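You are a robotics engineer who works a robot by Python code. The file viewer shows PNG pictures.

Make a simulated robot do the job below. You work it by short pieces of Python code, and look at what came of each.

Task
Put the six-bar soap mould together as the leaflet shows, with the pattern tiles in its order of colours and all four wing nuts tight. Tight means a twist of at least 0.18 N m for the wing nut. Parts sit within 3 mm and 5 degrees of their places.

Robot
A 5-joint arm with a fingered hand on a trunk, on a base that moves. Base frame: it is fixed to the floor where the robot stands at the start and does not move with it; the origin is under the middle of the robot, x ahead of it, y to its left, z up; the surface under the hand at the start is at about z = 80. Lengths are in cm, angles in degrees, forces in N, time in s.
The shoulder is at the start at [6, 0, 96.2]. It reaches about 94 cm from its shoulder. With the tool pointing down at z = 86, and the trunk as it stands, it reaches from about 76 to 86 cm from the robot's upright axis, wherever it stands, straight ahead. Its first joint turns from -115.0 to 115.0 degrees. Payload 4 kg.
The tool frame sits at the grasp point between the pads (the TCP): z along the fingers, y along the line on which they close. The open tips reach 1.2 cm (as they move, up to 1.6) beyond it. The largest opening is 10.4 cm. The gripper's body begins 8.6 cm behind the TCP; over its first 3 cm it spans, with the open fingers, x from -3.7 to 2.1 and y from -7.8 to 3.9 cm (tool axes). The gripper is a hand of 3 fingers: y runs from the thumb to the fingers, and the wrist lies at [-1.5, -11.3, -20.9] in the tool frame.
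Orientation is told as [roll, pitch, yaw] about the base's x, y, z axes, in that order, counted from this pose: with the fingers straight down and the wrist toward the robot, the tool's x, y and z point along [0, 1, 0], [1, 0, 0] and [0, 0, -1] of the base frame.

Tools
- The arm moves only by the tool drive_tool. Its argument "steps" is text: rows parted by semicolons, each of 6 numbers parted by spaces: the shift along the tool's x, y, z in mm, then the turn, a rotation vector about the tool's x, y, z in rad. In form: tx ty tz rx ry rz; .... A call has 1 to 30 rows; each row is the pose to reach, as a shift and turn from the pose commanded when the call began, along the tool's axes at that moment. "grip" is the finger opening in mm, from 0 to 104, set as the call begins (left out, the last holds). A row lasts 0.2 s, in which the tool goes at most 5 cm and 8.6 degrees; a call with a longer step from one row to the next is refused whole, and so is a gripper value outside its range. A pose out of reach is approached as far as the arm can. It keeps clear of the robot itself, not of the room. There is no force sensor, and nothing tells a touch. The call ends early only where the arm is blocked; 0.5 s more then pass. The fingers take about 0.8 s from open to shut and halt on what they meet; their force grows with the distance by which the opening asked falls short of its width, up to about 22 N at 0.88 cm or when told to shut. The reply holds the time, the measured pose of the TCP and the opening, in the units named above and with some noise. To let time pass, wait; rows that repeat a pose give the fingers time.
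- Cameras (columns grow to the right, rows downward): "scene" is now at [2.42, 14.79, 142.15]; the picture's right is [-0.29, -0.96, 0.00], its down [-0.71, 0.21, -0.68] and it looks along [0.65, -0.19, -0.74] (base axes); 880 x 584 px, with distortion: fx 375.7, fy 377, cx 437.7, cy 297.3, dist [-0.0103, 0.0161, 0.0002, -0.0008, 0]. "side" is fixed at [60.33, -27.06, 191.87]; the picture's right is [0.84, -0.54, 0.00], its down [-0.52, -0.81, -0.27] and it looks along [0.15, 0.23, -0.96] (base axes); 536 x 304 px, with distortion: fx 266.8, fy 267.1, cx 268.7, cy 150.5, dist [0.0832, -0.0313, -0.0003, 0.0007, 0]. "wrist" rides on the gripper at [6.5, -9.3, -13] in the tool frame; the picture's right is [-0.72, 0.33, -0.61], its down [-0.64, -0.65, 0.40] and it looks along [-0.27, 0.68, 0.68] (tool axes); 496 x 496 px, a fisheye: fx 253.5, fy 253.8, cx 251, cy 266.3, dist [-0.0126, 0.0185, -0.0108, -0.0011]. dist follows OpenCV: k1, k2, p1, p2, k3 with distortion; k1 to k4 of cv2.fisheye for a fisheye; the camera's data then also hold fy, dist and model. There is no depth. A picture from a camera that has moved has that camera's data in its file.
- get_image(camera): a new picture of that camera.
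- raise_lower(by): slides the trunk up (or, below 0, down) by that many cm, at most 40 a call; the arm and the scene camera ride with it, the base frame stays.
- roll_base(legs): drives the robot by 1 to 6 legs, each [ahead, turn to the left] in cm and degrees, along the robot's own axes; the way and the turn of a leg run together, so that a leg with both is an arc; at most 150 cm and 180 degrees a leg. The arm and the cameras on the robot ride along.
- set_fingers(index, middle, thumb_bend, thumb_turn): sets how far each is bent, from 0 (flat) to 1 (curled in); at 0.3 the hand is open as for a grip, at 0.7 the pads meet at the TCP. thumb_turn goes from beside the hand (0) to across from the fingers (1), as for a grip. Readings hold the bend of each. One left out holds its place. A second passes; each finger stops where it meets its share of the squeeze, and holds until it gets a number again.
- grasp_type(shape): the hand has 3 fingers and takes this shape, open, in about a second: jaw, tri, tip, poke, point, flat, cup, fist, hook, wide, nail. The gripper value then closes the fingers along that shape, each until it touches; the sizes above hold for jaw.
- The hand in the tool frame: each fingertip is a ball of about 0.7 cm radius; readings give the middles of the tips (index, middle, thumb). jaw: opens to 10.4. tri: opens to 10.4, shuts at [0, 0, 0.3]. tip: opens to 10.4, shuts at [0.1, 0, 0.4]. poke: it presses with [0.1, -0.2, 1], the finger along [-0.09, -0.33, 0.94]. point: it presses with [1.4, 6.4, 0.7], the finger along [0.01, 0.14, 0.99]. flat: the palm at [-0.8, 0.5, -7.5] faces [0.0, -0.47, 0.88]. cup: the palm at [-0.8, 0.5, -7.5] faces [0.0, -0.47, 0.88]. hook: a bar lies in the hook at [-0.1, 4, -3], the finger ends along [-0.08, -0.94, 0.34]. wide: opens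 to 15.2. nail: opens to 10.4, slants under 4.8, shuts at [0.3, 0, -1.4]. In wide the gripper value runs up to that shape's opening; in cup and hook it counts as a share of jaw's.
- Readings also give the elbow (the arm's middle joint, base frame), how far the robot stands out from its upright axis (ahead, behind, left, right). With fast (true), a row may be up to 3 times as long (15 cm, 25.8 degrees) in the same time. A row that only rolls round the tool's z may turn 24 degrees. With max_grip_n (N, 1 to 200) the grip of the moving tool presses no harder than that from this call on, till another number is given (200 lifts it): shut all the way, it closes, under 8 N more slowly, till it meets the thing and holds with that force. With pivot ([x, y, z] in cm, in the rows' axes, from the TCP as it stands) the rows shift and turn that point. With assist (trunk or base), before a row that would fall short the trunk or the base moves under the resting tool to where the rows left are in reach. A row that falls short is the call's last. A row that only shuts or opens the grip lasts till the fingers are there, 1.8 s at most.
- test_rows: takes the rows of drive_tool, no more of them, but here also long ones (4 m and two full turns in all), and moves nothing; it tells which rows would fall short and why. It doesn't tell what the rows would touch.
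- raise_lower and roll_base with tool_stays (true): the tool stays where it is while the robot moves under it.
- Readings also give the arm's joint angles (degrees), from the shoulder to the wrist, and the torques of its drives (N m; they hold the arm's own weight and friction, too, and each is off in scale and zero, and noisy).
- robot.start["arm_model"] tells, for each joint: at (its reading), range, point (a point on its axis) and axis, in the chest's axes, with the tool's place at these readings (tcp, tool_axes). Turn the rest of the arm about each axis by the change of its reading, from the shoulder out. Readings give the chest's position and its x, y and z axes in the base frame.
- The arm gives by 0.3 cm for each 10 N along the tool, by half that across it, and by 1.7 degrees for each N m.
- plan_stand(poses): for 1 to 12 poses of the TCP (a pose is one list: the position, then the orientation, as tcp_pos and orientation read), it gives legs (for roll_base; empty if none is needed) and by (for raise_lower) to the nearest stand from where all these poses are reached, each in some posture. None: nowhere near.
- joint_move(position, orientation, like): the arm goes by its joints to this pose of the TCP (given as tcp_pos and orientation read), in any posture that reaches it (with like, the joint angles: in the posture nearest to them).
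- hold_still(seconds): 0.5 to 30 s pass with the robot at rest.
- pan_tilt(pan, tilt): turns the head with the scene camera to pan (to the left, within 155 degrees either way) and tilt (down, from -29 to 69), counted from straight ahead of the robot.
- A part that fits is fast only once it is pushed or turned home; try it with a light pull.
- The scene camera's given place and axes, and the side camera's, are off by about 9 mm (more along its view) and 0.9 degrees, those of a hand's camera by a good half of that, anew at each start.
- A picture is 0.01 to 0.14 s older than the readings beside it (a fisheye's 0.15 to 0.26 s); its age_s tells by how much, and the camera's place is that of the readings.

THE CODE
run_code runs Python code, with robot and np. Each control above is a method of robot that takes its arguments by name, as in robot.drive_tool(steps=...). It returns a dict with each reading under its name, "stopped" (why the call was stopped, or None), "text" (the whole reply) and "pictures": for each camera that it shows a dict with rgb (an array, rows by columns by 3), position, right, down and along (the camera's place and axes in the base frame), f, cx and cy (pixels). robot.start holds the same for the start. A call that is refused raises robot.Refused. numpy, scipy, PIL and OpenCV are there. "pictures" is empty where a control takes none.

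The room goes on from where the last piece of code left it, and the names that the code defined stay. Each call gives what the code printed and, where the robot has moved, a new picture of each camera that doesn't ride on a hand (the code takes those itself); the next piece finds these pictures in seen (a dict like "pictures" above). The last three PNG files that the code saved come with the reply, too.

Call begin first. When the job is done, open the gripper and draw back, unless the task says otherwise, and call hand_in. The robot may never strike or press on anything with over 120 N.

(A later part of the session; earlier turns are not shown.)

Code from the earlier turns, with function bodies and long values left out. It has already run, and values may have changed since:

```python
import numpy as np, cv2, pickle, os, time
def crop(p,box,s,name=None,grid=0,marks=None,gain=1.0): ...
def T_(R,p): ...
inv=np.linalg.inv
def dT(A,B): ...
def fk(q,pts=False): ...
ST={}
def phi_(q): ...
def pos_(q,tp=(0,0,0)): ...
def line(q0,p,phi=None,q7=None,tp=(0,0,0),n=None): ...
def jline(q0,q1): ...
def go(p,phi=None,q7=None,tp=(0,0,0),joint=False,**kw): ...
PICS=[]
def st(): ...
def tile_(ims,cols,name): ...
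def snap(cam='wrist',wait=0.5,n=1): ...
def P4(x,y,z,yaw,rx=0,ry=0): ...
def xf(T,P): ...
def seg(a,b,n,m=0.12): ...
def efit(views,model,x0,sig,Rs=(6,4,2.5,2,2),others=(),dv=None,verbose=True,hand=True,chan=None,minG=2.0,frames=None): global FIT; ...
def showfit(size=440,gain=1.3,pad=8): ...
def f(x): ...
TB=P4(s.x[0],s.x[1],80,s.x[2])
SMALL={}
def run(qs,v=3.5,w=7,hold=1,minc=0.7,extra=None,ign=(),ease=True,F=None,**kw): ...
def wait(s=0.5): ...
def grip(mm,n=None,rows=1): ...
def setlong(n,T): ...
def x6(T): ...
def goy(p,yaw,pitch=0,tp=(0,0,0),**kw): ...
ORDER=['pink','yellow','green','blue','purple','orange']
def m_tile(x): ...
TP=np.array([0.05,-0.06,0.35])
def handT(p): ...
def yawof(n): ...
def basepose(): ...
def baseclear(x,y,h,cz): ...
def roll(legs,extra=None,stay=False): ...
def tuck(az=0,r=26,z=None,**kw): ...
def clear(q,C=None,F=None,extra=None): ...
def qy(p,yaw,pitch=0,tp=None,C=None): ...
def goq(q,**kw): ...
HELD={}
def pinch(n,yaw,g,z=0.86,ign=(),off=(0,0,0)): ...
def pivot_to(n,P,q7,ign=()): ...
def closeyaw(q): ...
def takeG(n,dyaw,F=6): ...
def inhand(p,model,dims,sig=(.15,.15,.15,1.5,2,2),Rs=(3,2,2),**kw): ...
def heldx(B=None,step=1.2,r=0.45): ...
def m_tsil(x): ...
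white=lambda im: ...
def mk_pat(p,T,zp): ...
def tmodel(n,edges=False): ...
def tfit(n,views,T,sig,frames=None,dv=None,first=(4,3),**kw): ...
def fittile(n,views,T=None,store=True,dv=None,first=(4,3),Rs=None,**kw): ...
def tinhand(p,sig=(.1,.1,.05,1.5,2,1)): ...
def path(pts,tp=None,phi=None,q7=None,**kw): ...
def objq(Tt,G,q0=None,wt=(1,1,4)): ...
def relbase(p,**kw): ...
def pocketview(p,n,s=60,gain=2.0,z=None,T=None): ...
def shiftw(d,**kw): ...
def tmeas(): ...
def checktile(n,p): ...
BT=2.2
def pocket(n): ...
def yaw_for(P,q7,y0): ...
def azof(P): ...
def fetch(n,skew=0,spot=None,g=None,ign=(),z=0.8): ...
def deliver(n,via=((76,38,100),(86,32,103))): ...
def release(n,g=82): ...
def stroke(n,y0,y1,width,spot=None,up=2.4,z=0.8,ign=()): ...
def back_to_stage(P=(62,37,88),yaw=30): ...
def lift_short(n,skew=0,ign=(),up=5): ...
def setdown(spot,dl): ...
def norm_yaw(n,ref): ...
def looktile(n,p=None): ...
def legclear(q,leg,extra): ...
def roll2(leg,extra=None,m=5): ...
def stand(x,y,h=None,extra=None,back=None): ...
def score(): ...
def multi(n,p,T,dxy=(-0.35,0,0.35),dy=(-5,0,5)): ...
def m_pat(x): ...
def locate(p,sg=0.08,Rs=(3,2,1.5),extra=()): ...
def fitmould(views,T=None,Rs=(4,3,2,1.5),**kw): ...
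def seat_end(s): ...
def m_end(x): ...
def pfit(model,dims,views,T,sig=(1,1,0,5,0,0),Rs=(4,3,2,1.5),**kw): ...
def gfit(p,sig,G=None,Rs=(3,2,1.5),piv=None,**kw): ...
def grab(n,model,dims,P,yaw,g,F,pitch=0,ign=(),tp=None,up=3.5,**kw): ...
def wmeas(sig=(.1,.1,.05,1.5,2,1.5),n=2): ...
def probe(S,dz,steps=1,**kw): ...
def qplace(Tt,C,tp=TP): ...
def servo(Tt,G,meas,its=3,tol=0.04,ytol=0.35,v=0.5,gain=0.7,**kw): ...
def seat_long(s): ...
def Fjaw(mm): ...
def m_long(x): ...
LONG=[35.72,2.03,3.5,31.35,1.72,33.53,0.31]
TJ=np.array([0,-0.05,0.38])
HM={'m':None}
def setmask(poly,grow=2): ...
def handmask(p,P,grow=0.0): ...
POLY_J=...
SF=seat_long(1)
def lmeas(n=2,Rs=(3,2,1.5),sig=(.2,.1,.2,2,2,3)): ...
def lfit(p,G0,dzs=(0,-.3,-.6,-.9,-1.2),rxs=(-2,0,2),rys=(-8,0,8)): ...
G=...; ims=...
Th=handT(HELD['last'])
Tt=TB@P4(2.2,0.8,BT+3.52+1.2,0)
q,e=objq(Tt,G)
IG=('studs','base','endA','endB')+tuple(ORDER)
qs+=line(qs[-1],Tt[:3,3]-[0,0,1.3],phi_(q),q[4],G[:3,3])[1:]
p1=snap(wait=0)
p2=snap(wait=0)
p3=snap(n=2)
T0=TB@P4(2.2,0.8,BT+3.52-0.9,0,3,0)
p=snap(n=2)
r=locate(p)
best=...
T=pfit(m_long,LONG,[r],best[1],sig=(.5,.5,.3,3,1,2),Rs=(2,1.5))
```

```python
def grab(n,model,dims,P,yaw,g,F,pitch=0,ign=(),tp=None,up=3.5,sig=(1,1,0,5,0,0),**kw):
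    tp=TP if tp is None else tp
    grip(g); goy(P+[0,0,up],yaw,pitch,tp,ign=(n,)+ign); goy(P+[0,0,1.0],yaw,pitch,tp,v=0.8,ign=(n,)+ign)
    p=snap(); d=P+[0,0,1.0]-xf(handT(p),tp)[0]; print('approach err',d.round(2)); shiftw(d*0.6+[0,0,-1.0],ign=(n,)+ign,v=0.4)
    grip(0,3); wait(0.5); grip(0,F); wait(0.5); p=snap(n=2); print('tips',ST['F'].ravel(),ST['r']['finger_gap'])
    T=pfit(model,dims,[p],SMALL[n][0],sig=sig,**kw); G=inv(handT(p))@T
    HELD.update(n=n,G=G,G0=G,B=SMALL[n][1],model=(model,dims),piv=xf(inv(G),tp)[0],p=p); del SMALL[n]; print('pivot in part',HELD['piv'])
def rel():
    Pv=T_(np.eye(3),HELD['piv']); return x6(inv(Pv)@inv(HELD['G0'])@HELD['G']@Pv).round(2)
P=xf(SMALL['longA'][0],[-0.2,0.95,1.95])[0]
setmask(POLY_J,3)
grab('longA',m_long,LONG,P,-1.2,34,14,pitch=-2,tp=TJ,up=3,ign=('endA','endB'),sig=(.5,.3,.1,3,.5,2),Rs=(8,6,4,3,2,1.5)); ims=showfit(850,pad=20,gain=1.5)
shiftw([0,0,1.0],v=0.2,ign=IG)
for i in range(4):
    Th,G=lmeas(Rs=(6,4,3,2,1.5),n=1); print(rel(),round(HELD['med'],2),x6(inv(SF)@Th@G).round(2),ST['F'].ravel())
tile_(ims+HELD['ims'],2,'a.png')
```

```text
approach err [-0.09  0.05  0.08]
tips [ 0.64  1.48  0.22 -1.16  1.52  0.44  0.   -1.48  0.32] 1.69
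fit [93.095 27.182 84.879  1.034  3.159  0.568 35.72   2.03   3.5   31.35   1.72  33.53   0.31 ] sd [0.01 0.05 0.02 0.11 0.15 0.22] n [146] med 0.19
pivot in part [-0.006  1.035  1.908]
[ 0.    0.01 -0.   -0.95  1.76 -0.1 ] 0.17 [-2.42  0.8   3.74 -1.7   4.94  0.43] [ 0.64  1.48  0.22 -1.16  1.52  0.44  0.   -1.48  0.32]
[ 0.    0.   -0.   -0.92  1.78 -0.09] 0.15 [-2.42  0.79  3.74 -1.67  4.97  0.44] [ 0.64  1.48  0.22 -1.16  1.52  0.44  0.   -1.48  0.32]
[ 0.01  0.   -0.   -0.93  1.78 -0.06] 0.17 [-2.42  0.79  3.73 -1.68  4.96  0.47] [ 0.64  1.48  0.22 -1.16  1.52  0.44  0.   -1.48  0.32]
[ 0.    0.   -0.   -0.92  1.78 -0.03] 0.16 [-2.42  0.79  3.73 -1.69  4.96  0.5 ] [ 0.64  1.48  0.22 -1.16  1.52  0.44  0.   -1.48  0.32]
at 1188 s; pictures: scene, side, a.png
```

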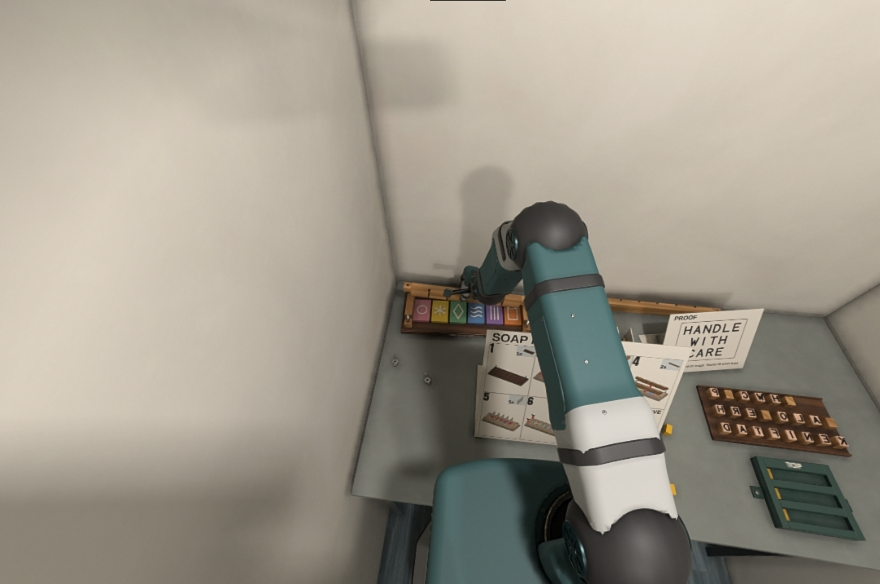

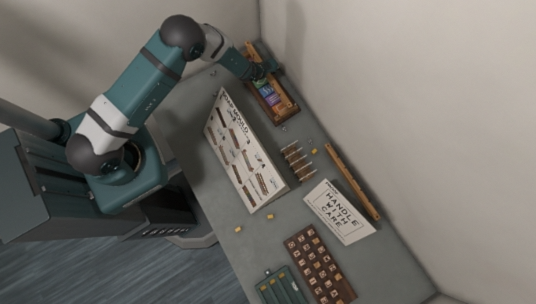

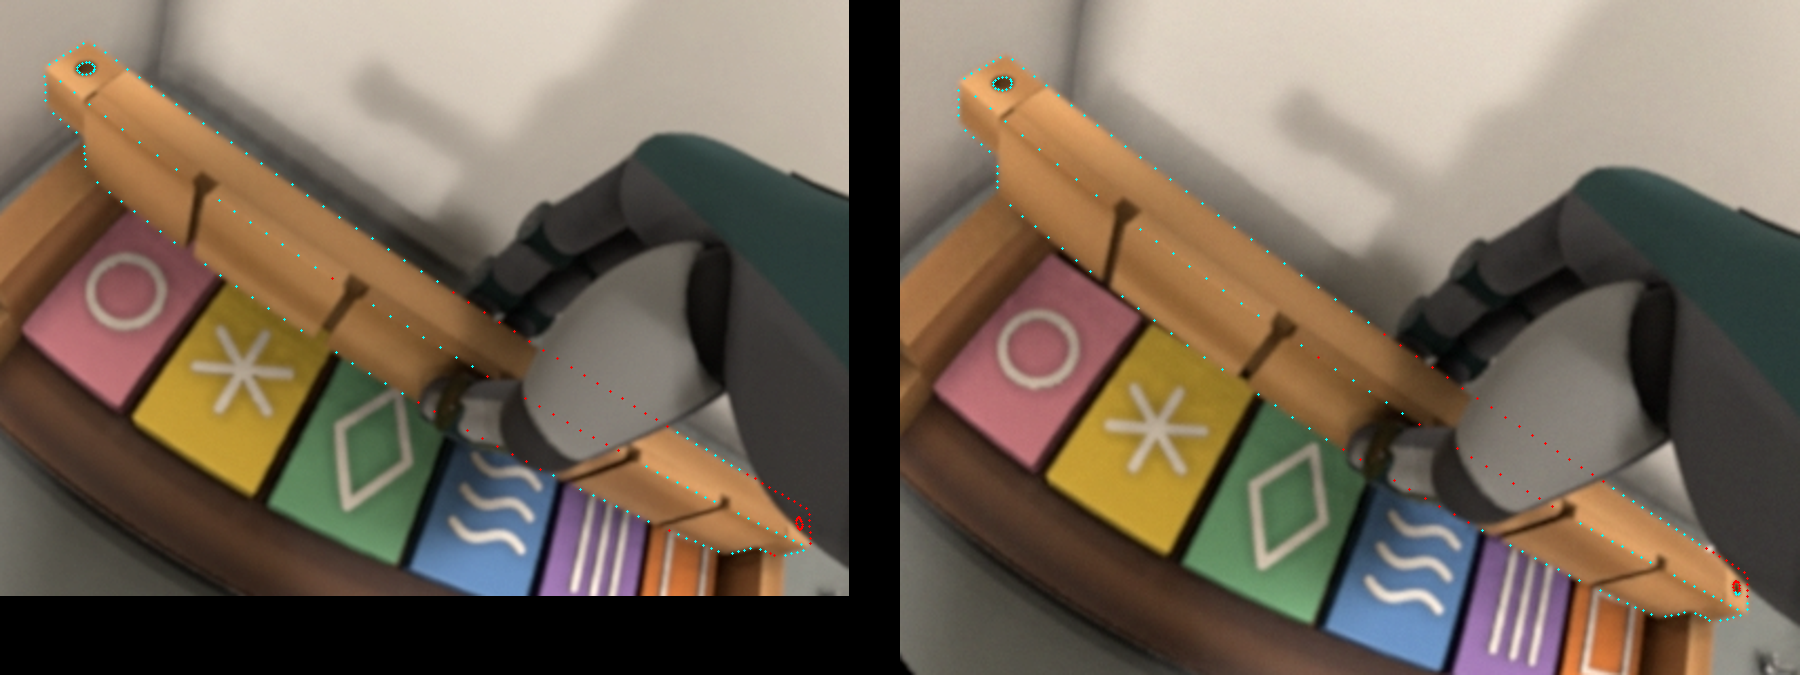

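```python
T0=handT(HELD['p'])@HELD['G0']
shiftw([0,0,-1.0],v=0.2,ign=IG); grip(34,rows=3); HELD.clear(); setlong('longA',T0)
shiftw([0,0,1.0],v=0.5,ign=IG+('longA',)); p=snap(n=2); T=pfit(m_long,LONG,[p],T0,sig=(.5,.3,.1,3,.5,2),Rs=(8,6,4,3,2,1.5),hand=True); setlong('longA',T); print(x6(inv(TB)@T))
P=xf(T,[0,-0.9,1.95])[0]
grab('longA',m_long,LONG,P,0.6,34,16,pitch=-2,tp=TJ,up=1.0,ign=('endA','endB'),sig=(.5,.3,.1,3,.5,2),Rs=(8,6,4,3,2,1.5)); ims=showfit(850,pad=20,gain=1.5)
shiftw([0,0,1.5],v=0.2,ign=IG)
for i in range(3):
    Th,G=lmeas(Rs=(6,4,3,2,1.5),n=1); print(rel(),round(HELD['med'],2),x6(inv(SF)@Th@G).round(2),ST['F'].ravel())
tile_(ims+HELD['ims'],2,'a.png'); print(objq(SF@P4(0,0,4,0),G))
```

```text
fit [93.184 27.205 84.862 -0.29   3.063  0.522 35.72   2.03   3.5   31.35   1.72  33.53   0.31 ] sd [0.01 0.05 0.01 0.11 0.15 0.22] n [171] med 0.16
[ 2.382  0.827  4.862 -2.033  3.063  0.522]
approach err [-0.08 -0.07  0.07]
tips [ 0.62  1.38  0.35 -1.12  1.38  0.39  0.04 -1.5   0.25] 1.55
fit [93.13  27.103 84.878 -0.119  3.16   0.611 35.72   2.03   3.5   31.35   1.72  33.53   0.31 ] sd [0.01 0.05 0.01 0.11 0.14 0.2 ] n [177] med 0.15
pivot in part [ 0.047 -0.796  1.874]
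[ 0.    0.01 -0.02 -0.09 -0.35  0.18] 0.16 [-2.38  0.59  4.2  -1.92  2.8   0.76] [ 0.62  1.38  0.35 -1.12  1.38  0.39  0.04 -1.5   0.25]
[ 0.    0.02 -0.02 -0.11 -0.37  0.21] 0.16 [-2.38  0.6   4.19 -1.95  2.77  0.8 ] [ 0.62  1.38  0.35 -1.12  1.38  0.39  0.04 -1.5   0.25]
[ 0.01  0.04 -0.02 -0.16 -0.43  0.17] 0.14 [-2.38  0.63  4.19 -1.99  2.71  0.76] [ 0.62  1.38  0.35 -1.12  1.38  0.39  0.04 -1.5   0.25]
(array([-12.231,  66.629,  88.683, -15.464,  11.656]), array([0.469, 0.085, 0.023]))
at 1203 s; pictures: scene, side, a.png
```

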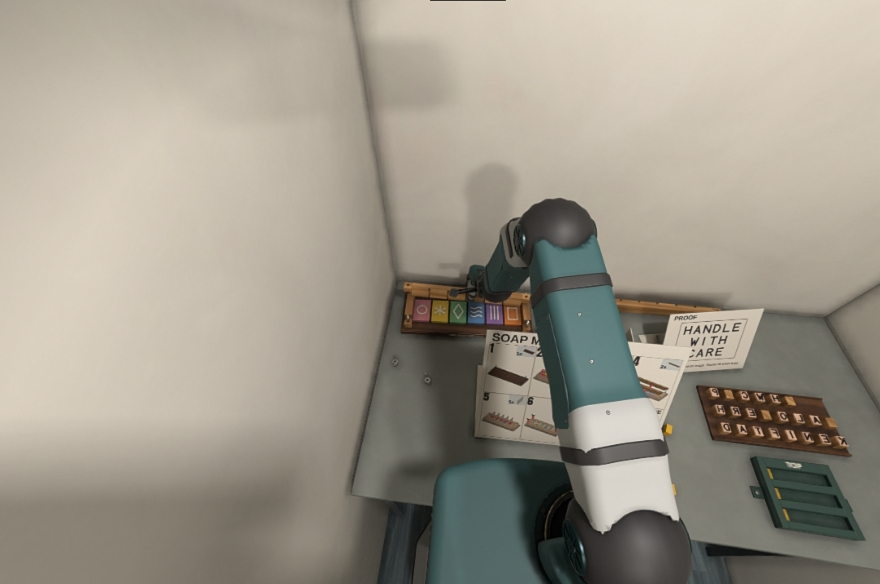

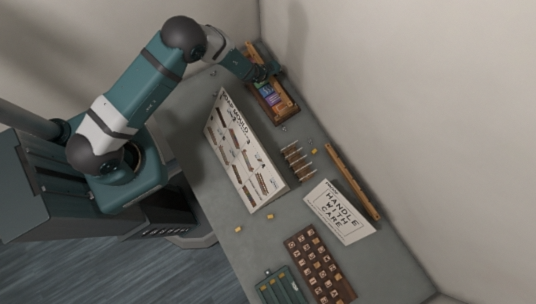

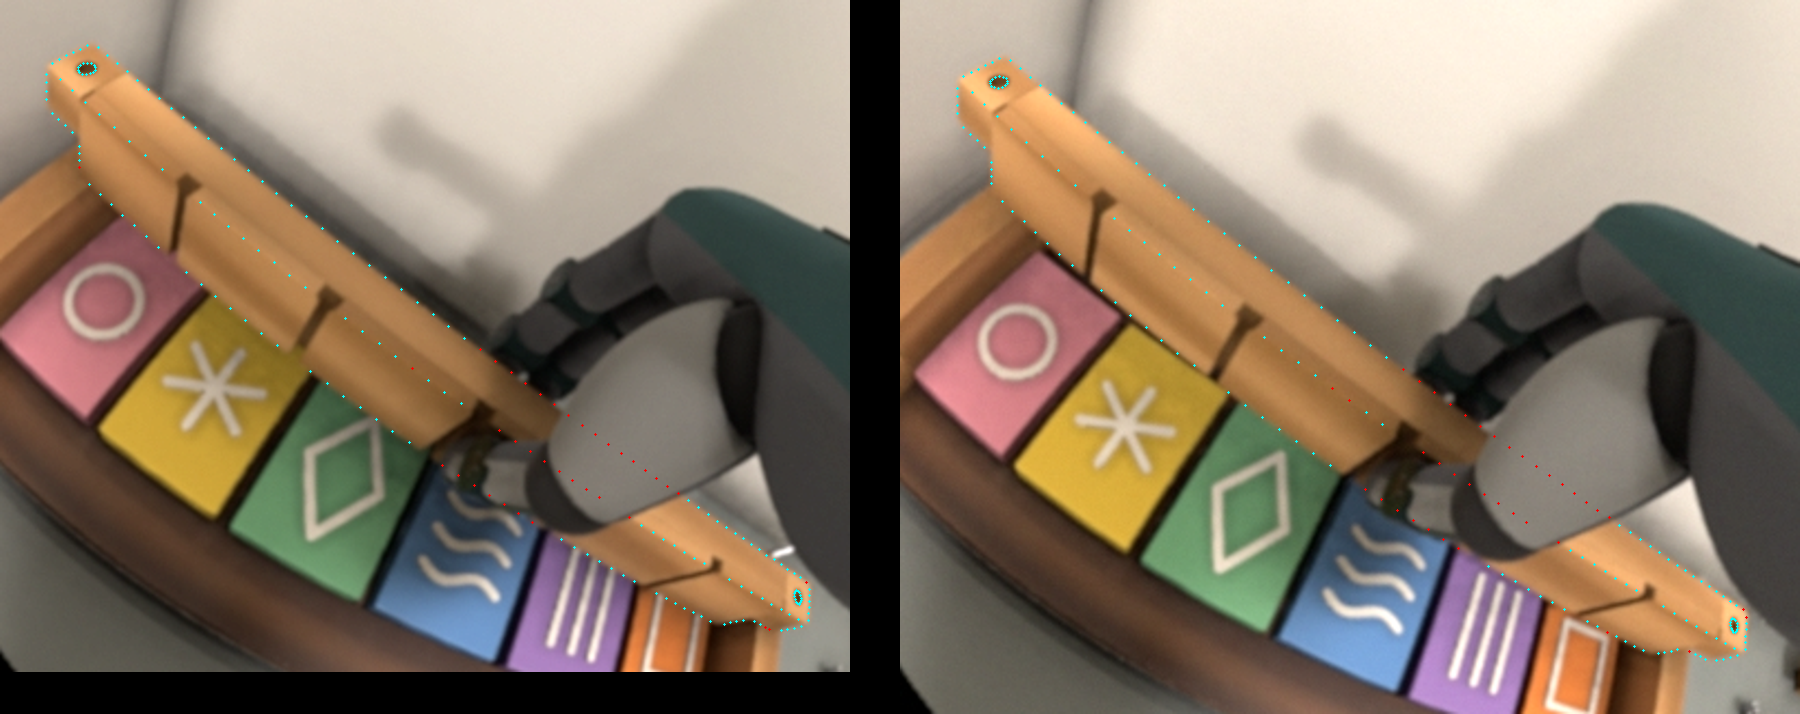

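```python
_ml=m_long
def m_long(x):
    T,B,E=_ml(x); W,H=x[7],x[8]; sw=x[13]; X=[]
    for i in range(-2,3):
        for s in (-1,1): X.append(seg([-W/2,5.3*i+s*sw/2,0.2],[-W/2,5.3*i+s*sw/2,2.8],6,.05))
    return T,B,np.vstack([E]+X)
LONG=LONG[:7]+[0.42]
x=efit([HELD['raw']],m_long,np.r_[np.zeros(6),LONG],[.1,.1,.1,1,1,1,0,0,0,0,0,0,0,.1],Rs=(2,1.5),frames=[handT(HELD['raw'])@HELD['G']])
LONG[7]=float(x[13]); HELD['model']=(m_long,LONG)
def holes(S,T):
    return xf(inv(S)@T,[[0,16.76,1.72],[0,-16.76,1.72]])-[[0,16.76,4.8],[0,-16.76,4.8]]
q,e=objq(SF@P4(-2.3,0.3,4.4,0),HELD['G']); run(jline(ST['qc'],q),v=0.4,w=0.8,ign=IG)
q,e=objq(SF@P4(0,0,4.0,0),HELD['G']); run(jline(ST['qc'],q),v=0.4,w=0.8,ign=IG)
Th,G=lmeas(); print(rel(),round(HELD['med'],2),x6(inv(SF)@Th@G).round(2),holes(SF,Th@G).ravel().round(2))
tile_(HELD['ims'],1,'a.png'); st()
```

```text
fit [ 0.005 -0.033  0.002  0.09   0.102 -0.102 35.72   2.03   3.5   31.35   1.72  33.53   0.31   0.35 ] sd [0.01 0.01 0.01 0.03 0.04 0.17 0.01] n [218] med 0.16
[ 0.17  0.05 -0.13  0.4  -0.26 -0.17] 0.45 [ 0.2   0.03  3.78  0.53  0.75 -0.15] [0.04 0.01 0.92 0.35 0.01 0.48]
t 1207.4 tcp [95.67, 25.57, 88.33] [7.5, -2.4, 2.5] gap 1.55 q [-12.2  66.9  88.4 -15.3  11.8] phi 140.0 err [ 0.   -0.02  0.14  0.12 -0.01  0.11] base [27.82, 10.72, -0.2] cz 129.13
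at 1207 s; pictures: scene, side, a.png
```

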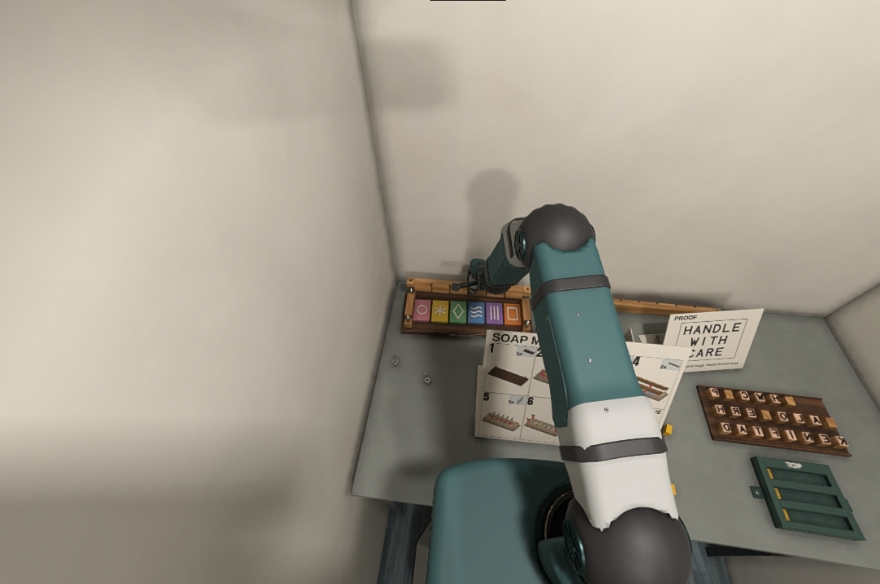

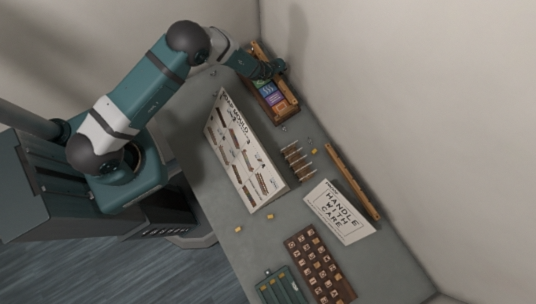

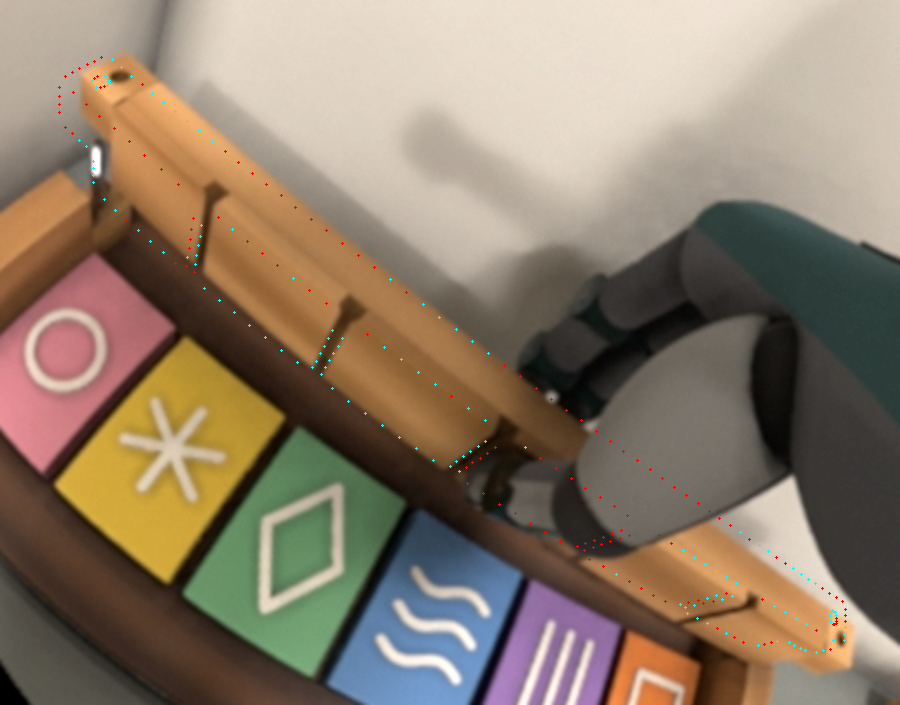

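```python
def lfit(p,G0,dzs=(0,-.3),yaws=(-4,-2,0,2,4),rxs=(-2,0,2)):
    best=None; Pv=T_(np.eye(3),HELD['piv'])
    for dz in dzs:
        for rx in rxs:
            for ya in yaws:
                G=gfit(p,np.array([.3,.3,.4,3,3,6]),G=G0@Pv@P4(0,0,dz,ya,rx,0)@inv(Pv),Rs=(5,3,2),verbose=False); s=score()
                if best is None or s>best[0]: best=(s,G)
    G=gfit(p,np.array([.3,.3,.4,3,3,6]),G=best[1],Rs=(2,1.5),verbose=False); return G,score()
ps=[HELD['raw']]+[snap(wait=0) for i in range(3)]; wait(0.5); ps.append(snap(wait=0))
for pp in ps:
    HELD['G'],s=lfit(pp,HELD['G0']); print(pp['t'],rel(),round(s),pp['F'].ravel())
tile_(showfit(900,pad=25,gain=1.5),1,'a.png'); st()
```

```text
1207.4 [-0.02  0.04 -0.03 -3.03 -1.44 -0.08] 169 [ 0.62  1.38  0.35 -1.15  1.35  0.46  0.02 -1.57  0.29]
1207.4 [-0.02  0.04 -0.03 -3.03 -1.43 -0.04] 172 [ 0.62  1.38  0.35 -1.15  1.35  0.46  0.02 -1.57  0.29]
1207.4 [-0.02  0.04 -0.03 -3.03 -1.43 -0.05] 171 [ 0.62  1.38  0.35 -1.15  1.35  0.46  0.02 -1.57  0.29]
1207.4 [-0.02  0.04 -0.03 -3.03 -1.43 -0.04] 166 [ 0.62  1.38  0.35 -1.15  1.35  0.46  0.02 -1.57  0.29]
1207.9 [-0.02  0.02 -0.03 -2.13 -1.46 -0.17] 171 [ 0.62  1.38  0.35 -1.1   1.4   0.47  0.02 -1.57  0.29]
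t 1207.9 tcp [95.67, 25.57, 88.33] [7.5, -2.4, 2.5] gap 1.54 q [-12.2  66.9  88.4 -15.3  11.8] phi 140.0 err [ 0.   -0.02  0.14  0.12 -0.01  0.11] base [27.82, 10.72, -0.2] cz 129.13
at 1208 s; pictures: scene, side, a.png
```

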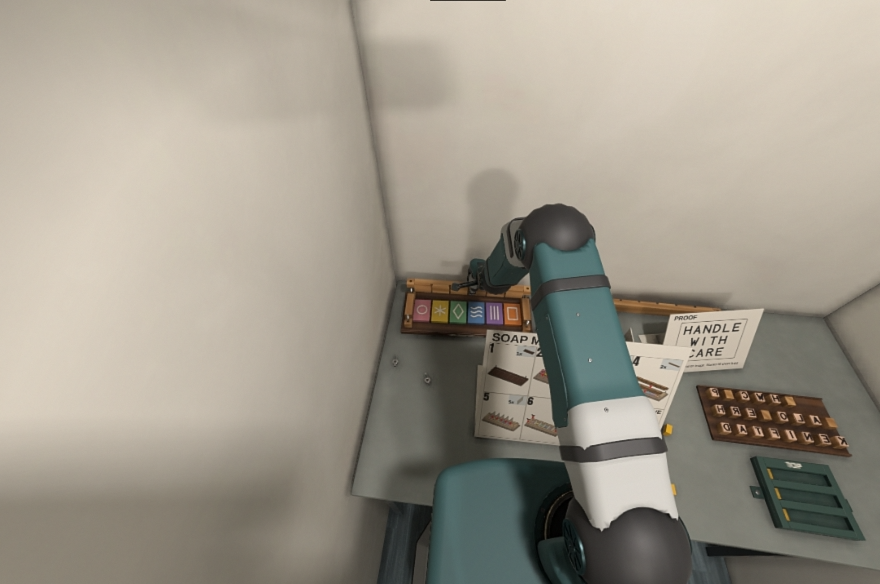

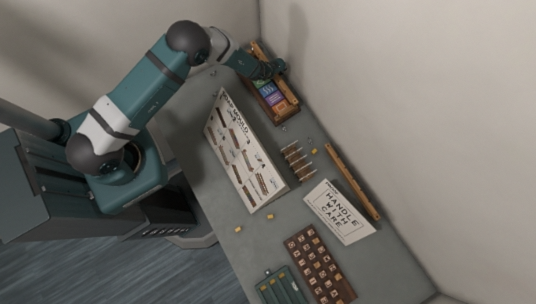

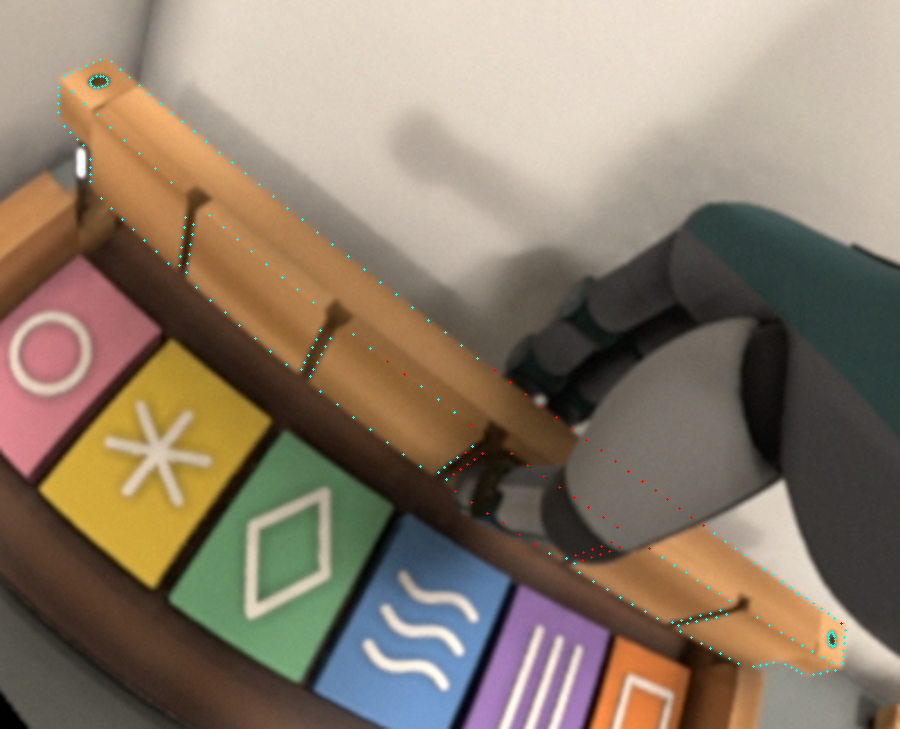

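```python
ps=[snap(wait=0.5) for i in range(8)]
for pp in ps:
    HELD['G'],s=lfit(pp,HELD['G0'],dzs=(0,),rxs=(-1.5,)); print(pp['t'],rel(),round(s),pp['F'].ravel())
```

```text
1208.4 [-0.02  0.02 -0.03 -2.13 -1.47 -0.13] 169 [ 0.62  1.38  0.35 -1.1   1.4   0.47  0.02 -1.57  0.29]
1209.0 [-0.02  0.02 -0.03 -2.13 -1.47 -0.14] 170 [ 0.62  1.38  0.35 -1.1   1.4   0.47  0.02 -1.57  0.29]
1209.5 [-0.02  0.02 -0.03 -2.13 -1.47 -0.18] 174 [ 0.62  1.38  0.35 -1.1   1.4   0.47  0.02 -1.57  0.29]
1210.0 [-0.02 -0.03 -0.04 -0.31 -1.46 -0.16] 166 [ 0.62  1.38  0.35 -1.1   1.4   0.47 -0.01 -1.56  0.25]
1210.5 [-0.01 -0.03 -0.04 -0.33 -1.48 -0.13] 165 [ 0.62  1.38  0.35 -1.1   1.4   0.47 -0.01 -1.56  0.25]
1211.0 [-0.01 -0.03 -0.04 -0.31 -1.46 -0.11] 166 [ 0.62  1.38  0.35 -1.1   1.4   0.47 -0.01 -1.56  0.25]
1211.5 [-0.02 -0.03 -0.04 -0.31 -1.47 -0.21] 164 [ 0.62  1.38  0.35 -1.1   1.4   0.47 -0.01 -1.56  0.25]
1212.0 [-0.01 -0.03 -0.04 -0.32 -1.47 -0.21] 168 [ 0.62  1.38  0.35 -1.1   1.4   0.47 -0.01 -1.56  0.25]
at 1212 s; pictures: scene, side
```

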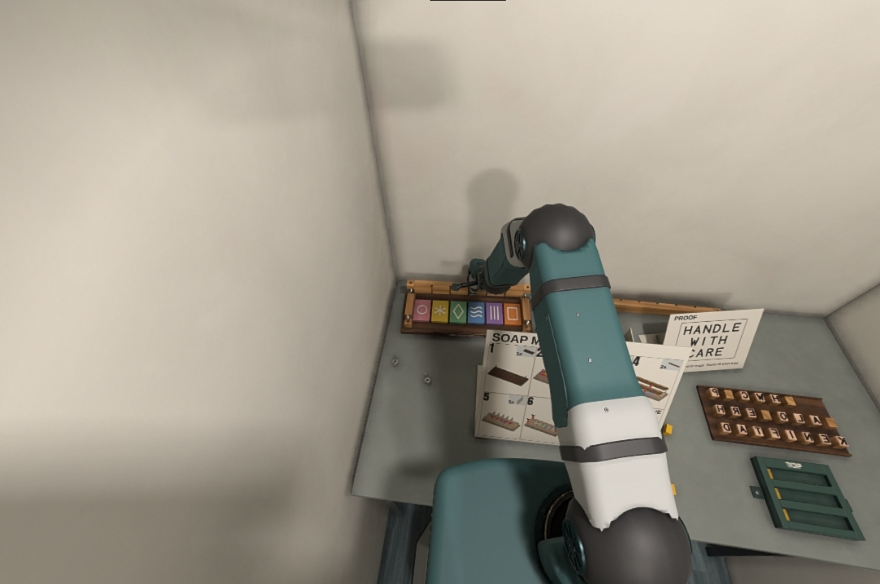

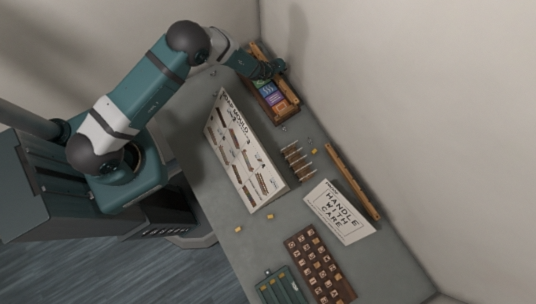

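```python
q,e=objq(SF@P4(-2.3,0.8,4.1,0),HELD['G']); run(jline(ST['qc'],q),v=0.4,w=0.8,ign=IG)
grip(12,200)
ps=[snap(wait=0.7) for i in range(12)]
for pp in ps:
    HELD['G'],s=lfit(pp,HELD['G'],dzs=(0,),rxs=(0,),yaws=(-3,-1.5,0,1.5,3)); print(pp['t'],rel(),round(s),pp['F'].ravel())
st()
```

```text
1215.6 [-0.04 -0.04 -0.04 -1.55 -2.66 -1.26] 163 [ 0.47  1.35  0.26 -1.1   1.4   0.47  0.04 -1.76  0.37]
1216.3 [ 0.   -0.02 -0.06 -1.19 -3.28 -0.18] 158 [ 0.48  1.37  0.4  -0.96  1.36  0.35 -0.04 -1.55  0.36]
1217.0 [-0.03 -0.03 -0.06 -1.01 -3.26 -0.81] 163 [ 0.48  1.37  0.4  -1.1   1.35  0.35 -0.04 -1.55  0.36]
1217.7 [-0.03 -0.03 -0.06 -1.01 -3.27 -0.83] 162 [ 0.48  1.37  0.4  -1.1   1.35  0.35 -0.04 -1.55  0.36]
1218.4 [-0.03 -0.03 -0.06 -1.02 -3.27 -0.78] 163 [ 0.48  1.37  0.4  -1.1   1.35  0.35 -0.04 -1.55  0.36]
1219.1 [-0.03 -0.03 -0.06 -1.02 -3.26 -0.82] 158 [ 0.48  1.37  0.4  -1.1   1.35  0.35 -0.04 -1.55  0.36]
1219.8 [-0.03 -0.03 -0.06 -1.01 -3.26 -0.86] 161 [ 0.48  1.37  0.4  -1.1   1.35  0.35 -0.04 -1.55  0.36]
1220.5 [-0.03 -0.03 -0.06 -1.03 -3.27 -0.82] 159 [ 0.48  1.37  0.4  -1.1   1.35  0.35 -0.04 -1.55  0.36]
1221.2 [-0.03 -0.03 -0.06 -1.02 -3.27 -0.8 ] 163 [ 0.48  1.37  0.4  -1.1   1.35  0.35 -0.04 -1.55  0.36]
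1221.9 [-0.03 -0.03 -0.06 -1.02 -3.27 -0.82] 161 [ 0.48  1.37  0.4  -1.1   1.35  0.35 -0.04 -1.55  0.36]
1222.6 [ 0.01 -0.03 -0.07 -1.07 -2.36 -0.51] 159 [ 0.42  1.49  0.36 -1.1   1.35  0.35 -0.04 -1.55  0.36]
1223.3 [ 0.02 -0.   -0.06 -1.97 -1.78 -0.52] 162 [ 0.57  1.53  0.41 -1.1   1.35  0.35  0.13 -1.62  0.23]
t 1223.3 tcp [93.36, 26.44, 88.6] [8.4, -2.3, 2.6] gap 1.59 q [-13.3  65.   93.6 -18.6  12.9] phi 140.0 err [ 0.08 -0.01  0.   -0.1   0.12  0.1 ] base [27.82, 10.72, -0.2] cz 129.13
at 1223 s; pictures: scene, side
```

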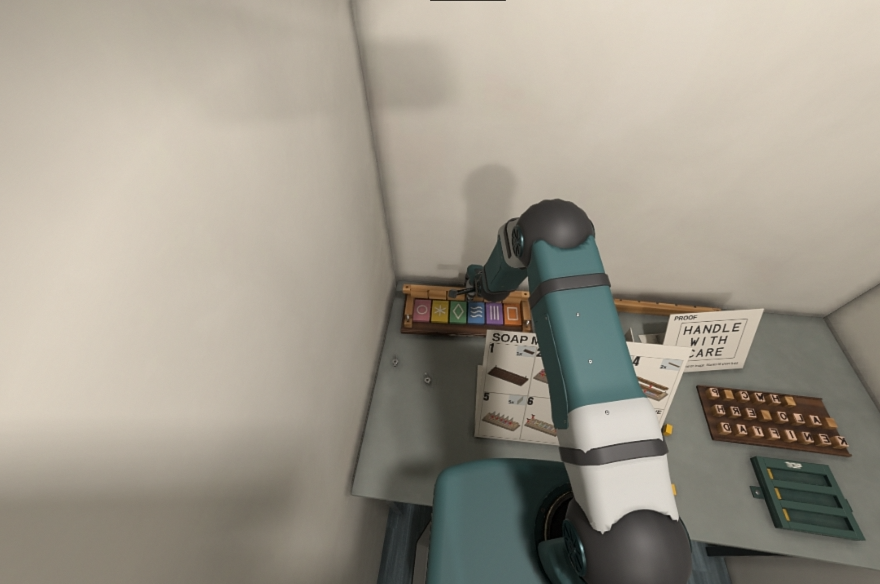

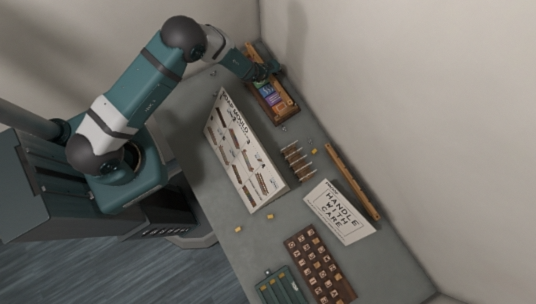

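```python
def lmeas(n=2,quick=True):
    p=snap(n=n); G=gfit(p,np.array([.2,.1,.2,2,2,3]),G=HELD['G'],Rs=(4,3,2,1.5),verbose=False); s=score()
    if s<0.85*HELD.get('s',160): G,s=lfit(p,HELD['G'],dzs=(0,),rxs=(-1.5,0,1.5),yaws=(-3,-1.5,0,1.5,3))
    HELD['med']=s; HELD['ims']=showfit(900,pad=25,gain=1.6); HELD['G']=G; HELD['raw']=p
    r=locate(p); HELD['last']=r; return handT(r),G
def lstate(S):
    Th,G=lmeas(); h=holes(S,Th@G); e=x6(inv(S)@Th@G); print('  t',ST['r']['time_s'],'rel',rel(),'s',round(HELD['med']),'L',h[0].round(2),'R',h[1].round(2),'rx,ry',e[4:].round(1)); return Th,G,h
def lalign(S,gap=0.25,its=6,tol=0.08):
    for i in range(its):
        Th,G,h=lstate(S)
        if np.abs(h[:,:2]).max()<tol and abs(h[:,2].min()-gap)<0.2: return h
        if i==its-1: return None
        B=inv(ST['C0']@fk(ST['qc']))@Th; z=3.08+gap
        for k in range(2):
            q,_=objq(S@P4(0,0,z,0),B@G,wt=(0.2,1,6)); z+=gap-holes(S,ST['C0']@fk(q)@B@G)[:,2].min()
        q,_=objq(S@P4(0,0,z,0),B@G,wt=(0.2,1,6)); g=1 if np.abs(h[:,:2]).max()>0.3 else 0.8
        run(jline(ST['qc'],ST['qc']+(q-ST['qc'])*g),v=0.4,w=0.8,ign=IG)
grip(16)
Th,G,h=lstate(SF)
q,e=objq(SF@P4(0,0,4.1,0),HELD['G']); run(jline(ST['qc'],q),v=0.4,w=0.8,ign=IG)
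h=lalign(SF)
if h is not None:
    shiftw([0,0,-0.6],v=0.3,ign=IG); Th,G,h=lstate(SF)
tile_(HELD['ims'],1,'a.png'); st()
```

```text
t 1224.5 rel [ 0.04 -0.07 -0.2  -1.7  -2.96  4.13] s 62 L [-1.87  0.71  0.51] R [-2.55  0.73  1.2 ] rx,ry [-1.2  4.3]
  t 1227.2 rel [ 0.25 -0.21 -0.52 -4.95 -3.99  7.31] s 34 L [ 1.3  -0.12 -0.13] R [-0.6  -0.03  1.49] rx,ry [-2.8  2.8]
  t 1229.8 rel [ 0.2   0.17 -0.38 -7.99 -2.97  7.41] s 27 L [0.71 0.55 0.79] R [-0.98  0.67  3.09] rx,ry [-3.9  0.3]
  t 1232.2 rel [ 0.24  0.07 -0.29 -5.56 -3.16  3.94] s 23 L [-0.55 -0.09  0.24] R [0.65 0.22 4.63] rx,ry [-7.5 -3.6]
  t 1234.7 rel [ 0.02 -0.12 -0.38 -7.4  -0.59  3.28] s 30 L [ 0.37 -0.12  0.81] R [-0.54 -0.05  2.76] rx,ry [-3.3 -0.7]
  t 1236.4 rel [ 0.16 -0.32 -0.54 -7.59  2.02  1.28] s 31 L [ 0.15 -0.04  1.05] R [-0.05 -0.02  2.11] rx,ry [-1.8 -2.1]
  t 1238.2 rel [ 0.46 -0.4  -1.15 -9.76  3.61  2.28] s 34 L [ 1.   -0.03  0.39] R [-0.29 -0.    0.76] rx,ry [-0.6  0.2]
t 1238.2 tcp [95.44, 26.07, 89.06] [1.9, -3.7, 10.4] gap 1.7 q [-13.1  65.5  89.5 -15.7   3.2] phi 139.3 err [ 0.   -0.02  0.08 -0.31 -0.15 -0.1 ] base [27.82, 10.72, -0.2] cz 129.13
at 1238 s; pictures: scene, side, a.png
```

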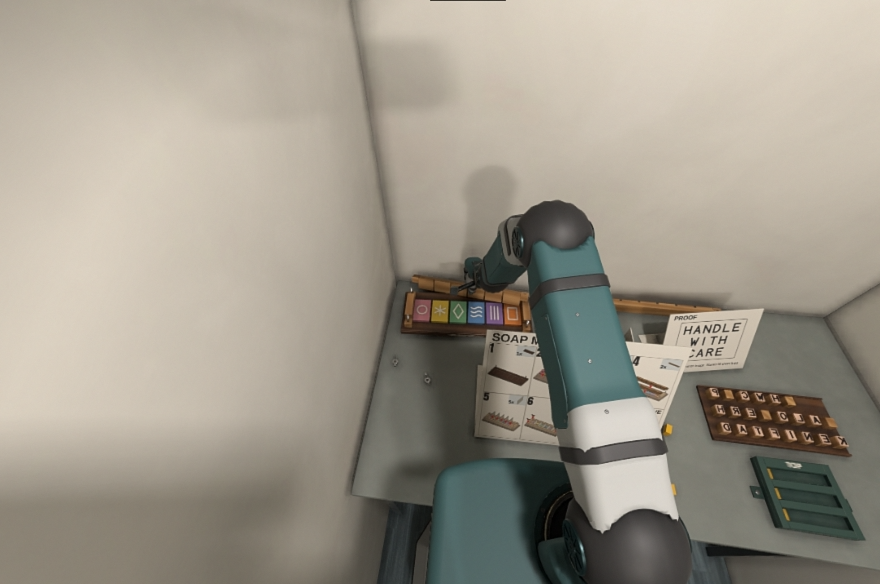

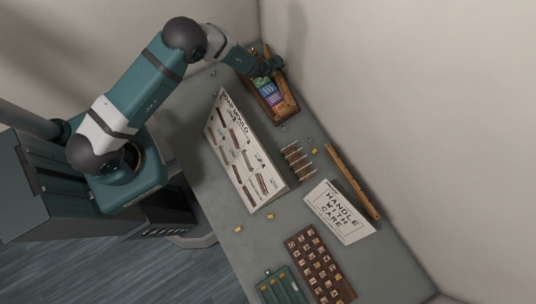

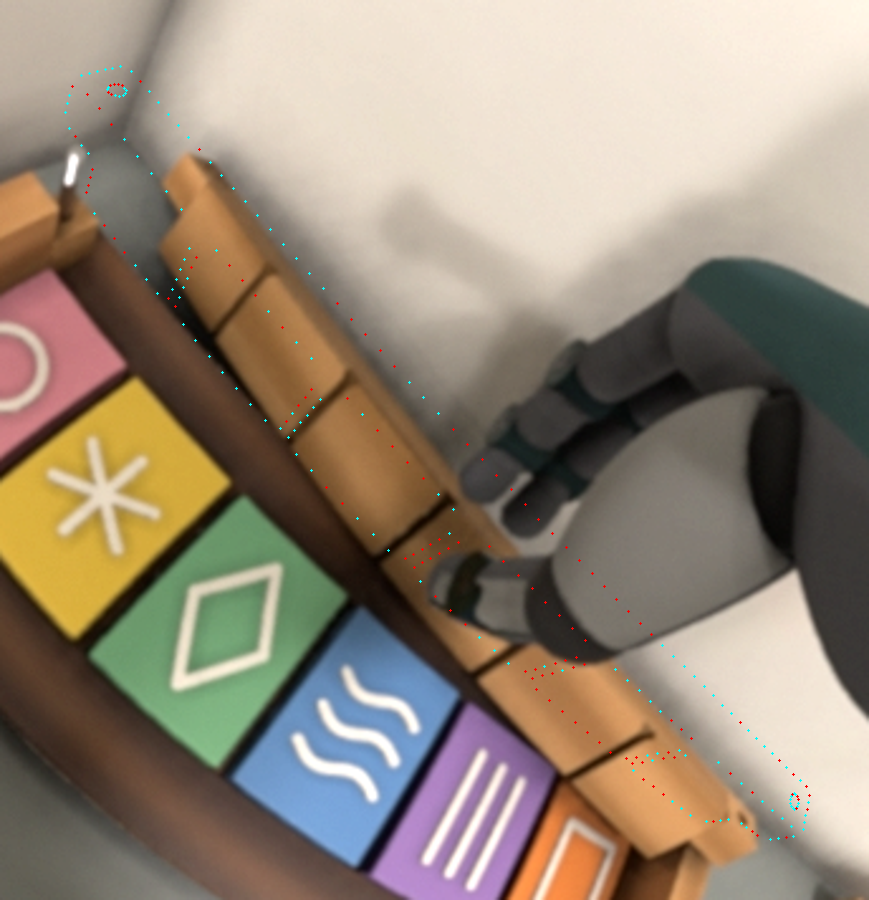

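```python
HM['m']=None
tile_([crop(pp,(20,110,440,470),1.05,gain=1.4) for pp in PICS[-8:]],4,'a.png'); print([(pp['t'],pp['F'].ravel()) for pp in PICS[-8:]])
ps=snap('scene',0,n=3); crop(ps,(380,250,600,360),6,'b.png',gain=1.4)
pd=snap('side',0,n=4); crop(pd,(220,25,340,145),7,'c.png',gain=1.4)
```

```text
[(1223.3, array([ 0.57,  1.53,  0.41, -1.1 ,  1.35,  0.35,  0.13, -1.62,  0.23])), (1224.5, array([ 0.56,  1.64,  0.45, -1.12,  1.48,  0.48, -0.03, -1.7 ,  0.23])), (1227.2, array([ 0.61,  1.5 ,  0.46, -1.03,  1.45,  0.19,  0.06, -1.64,  0.28])), (1229.8, array([ 0.61,  1.5 ,  0.46, -1.03,  1.45,  0.19,  0.06, -1.64,  0.28])), (1232.2, array([ 0.61,  1.5 ,  0.46, -1.03,  1.45,  0.19,  0.06, -1.64,  0.28])), (1234.7, array([ 0.61,  1.5 ,  0.46, -1.03,  1.45,  0.19,  0.06, -1.64,  0.28])), (1236.4, array([ 0.61,  1.5 ,  0.46, -1.03,  1.45,  0.19,  0.06, -1.64,  0.28])), (1238.2, array([ 0.61,  1.5 ,  0.46, -1.03,  1.45,  0.19,  0.06, -1.64,  0.28]))]
at 1238 s; pictures: a.png, b.png, c.png
```

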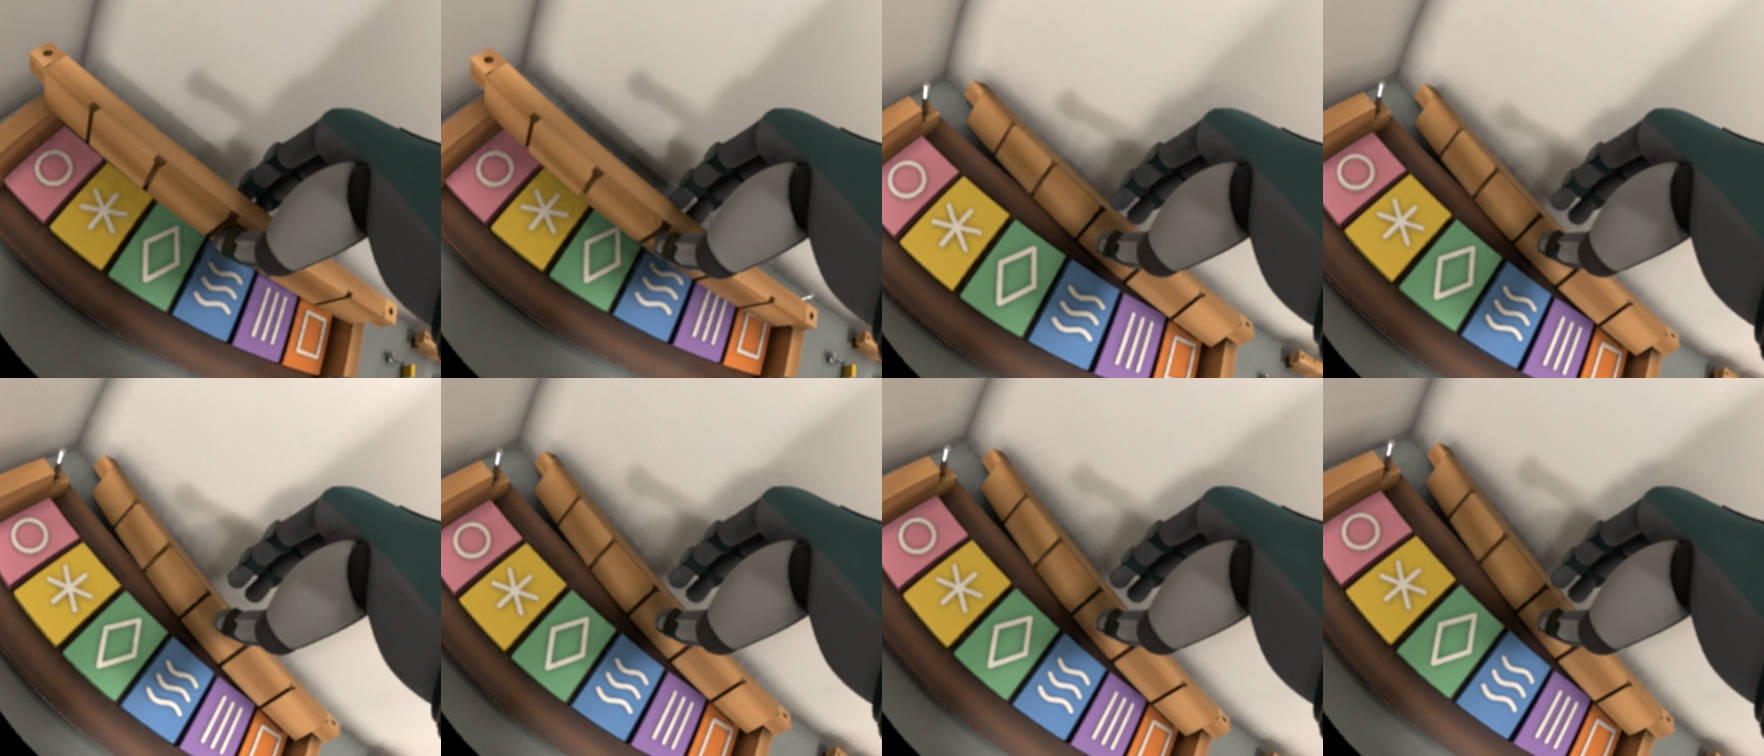

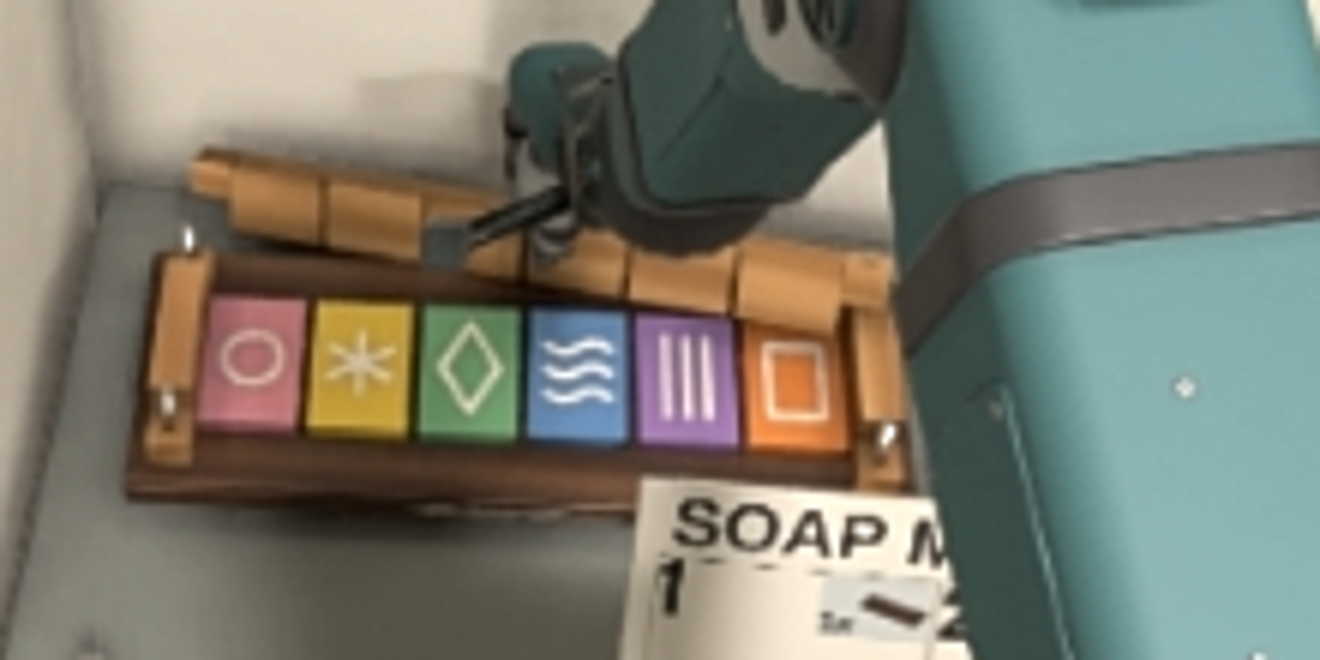

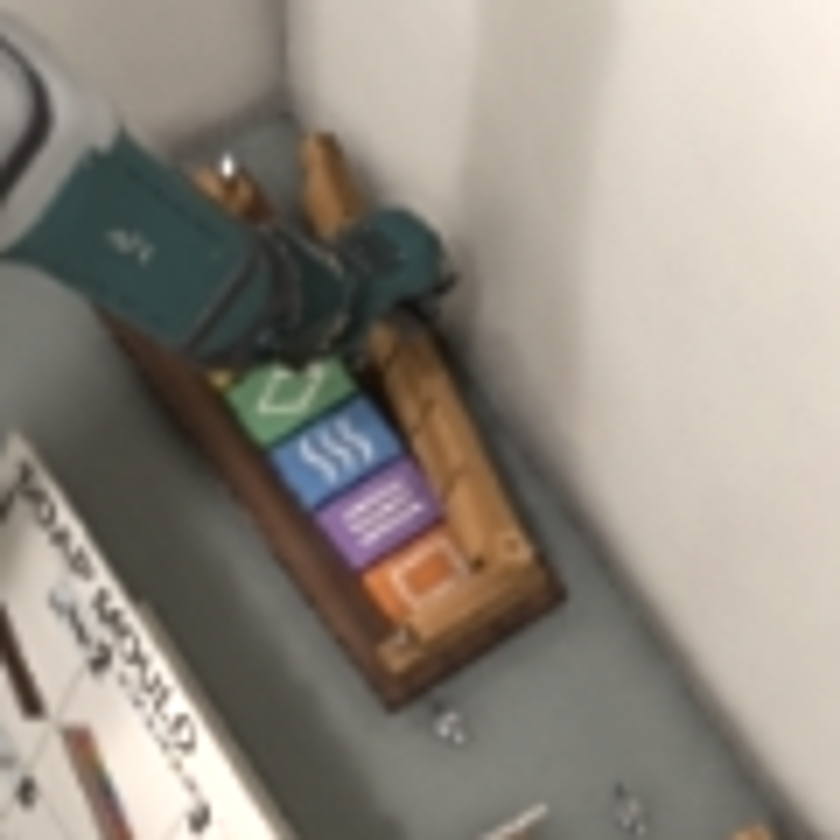

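```python
HELD.clear(); pq=PICS[-3]
go(pos_(ST['qc'],TJ)+[-1.5,0,5],tp=TJ,v=1,ign=IG); grip(70,14)
VL=[]
for P,yaw in (([92,26,96],5),([91,36,96],12),([91,12,96],-3),([91,2,95],-8)):
    goy(np.array(P,float),yaw,0,TJ,v=2); VL.append(snap(n=3))
tile_([crop(p,(0,60,496,496),1.6,gain=1.4) for p in VL],2,'a.png')
print(x6(fitmould(VL)),x6(TB))
```

```text
fit [90.829 26.356 80.     1.718  0.     0.   ] sd [0.02 0.02 0.03] n [385, 404, 389, 237] med 0.17
[90.829 26.356 80.     1.718  0.     0.   ] [90.828 26.306 80.     1.743  0.     0.   ]
at 1251 s; pictures: scene, side, a.png
```

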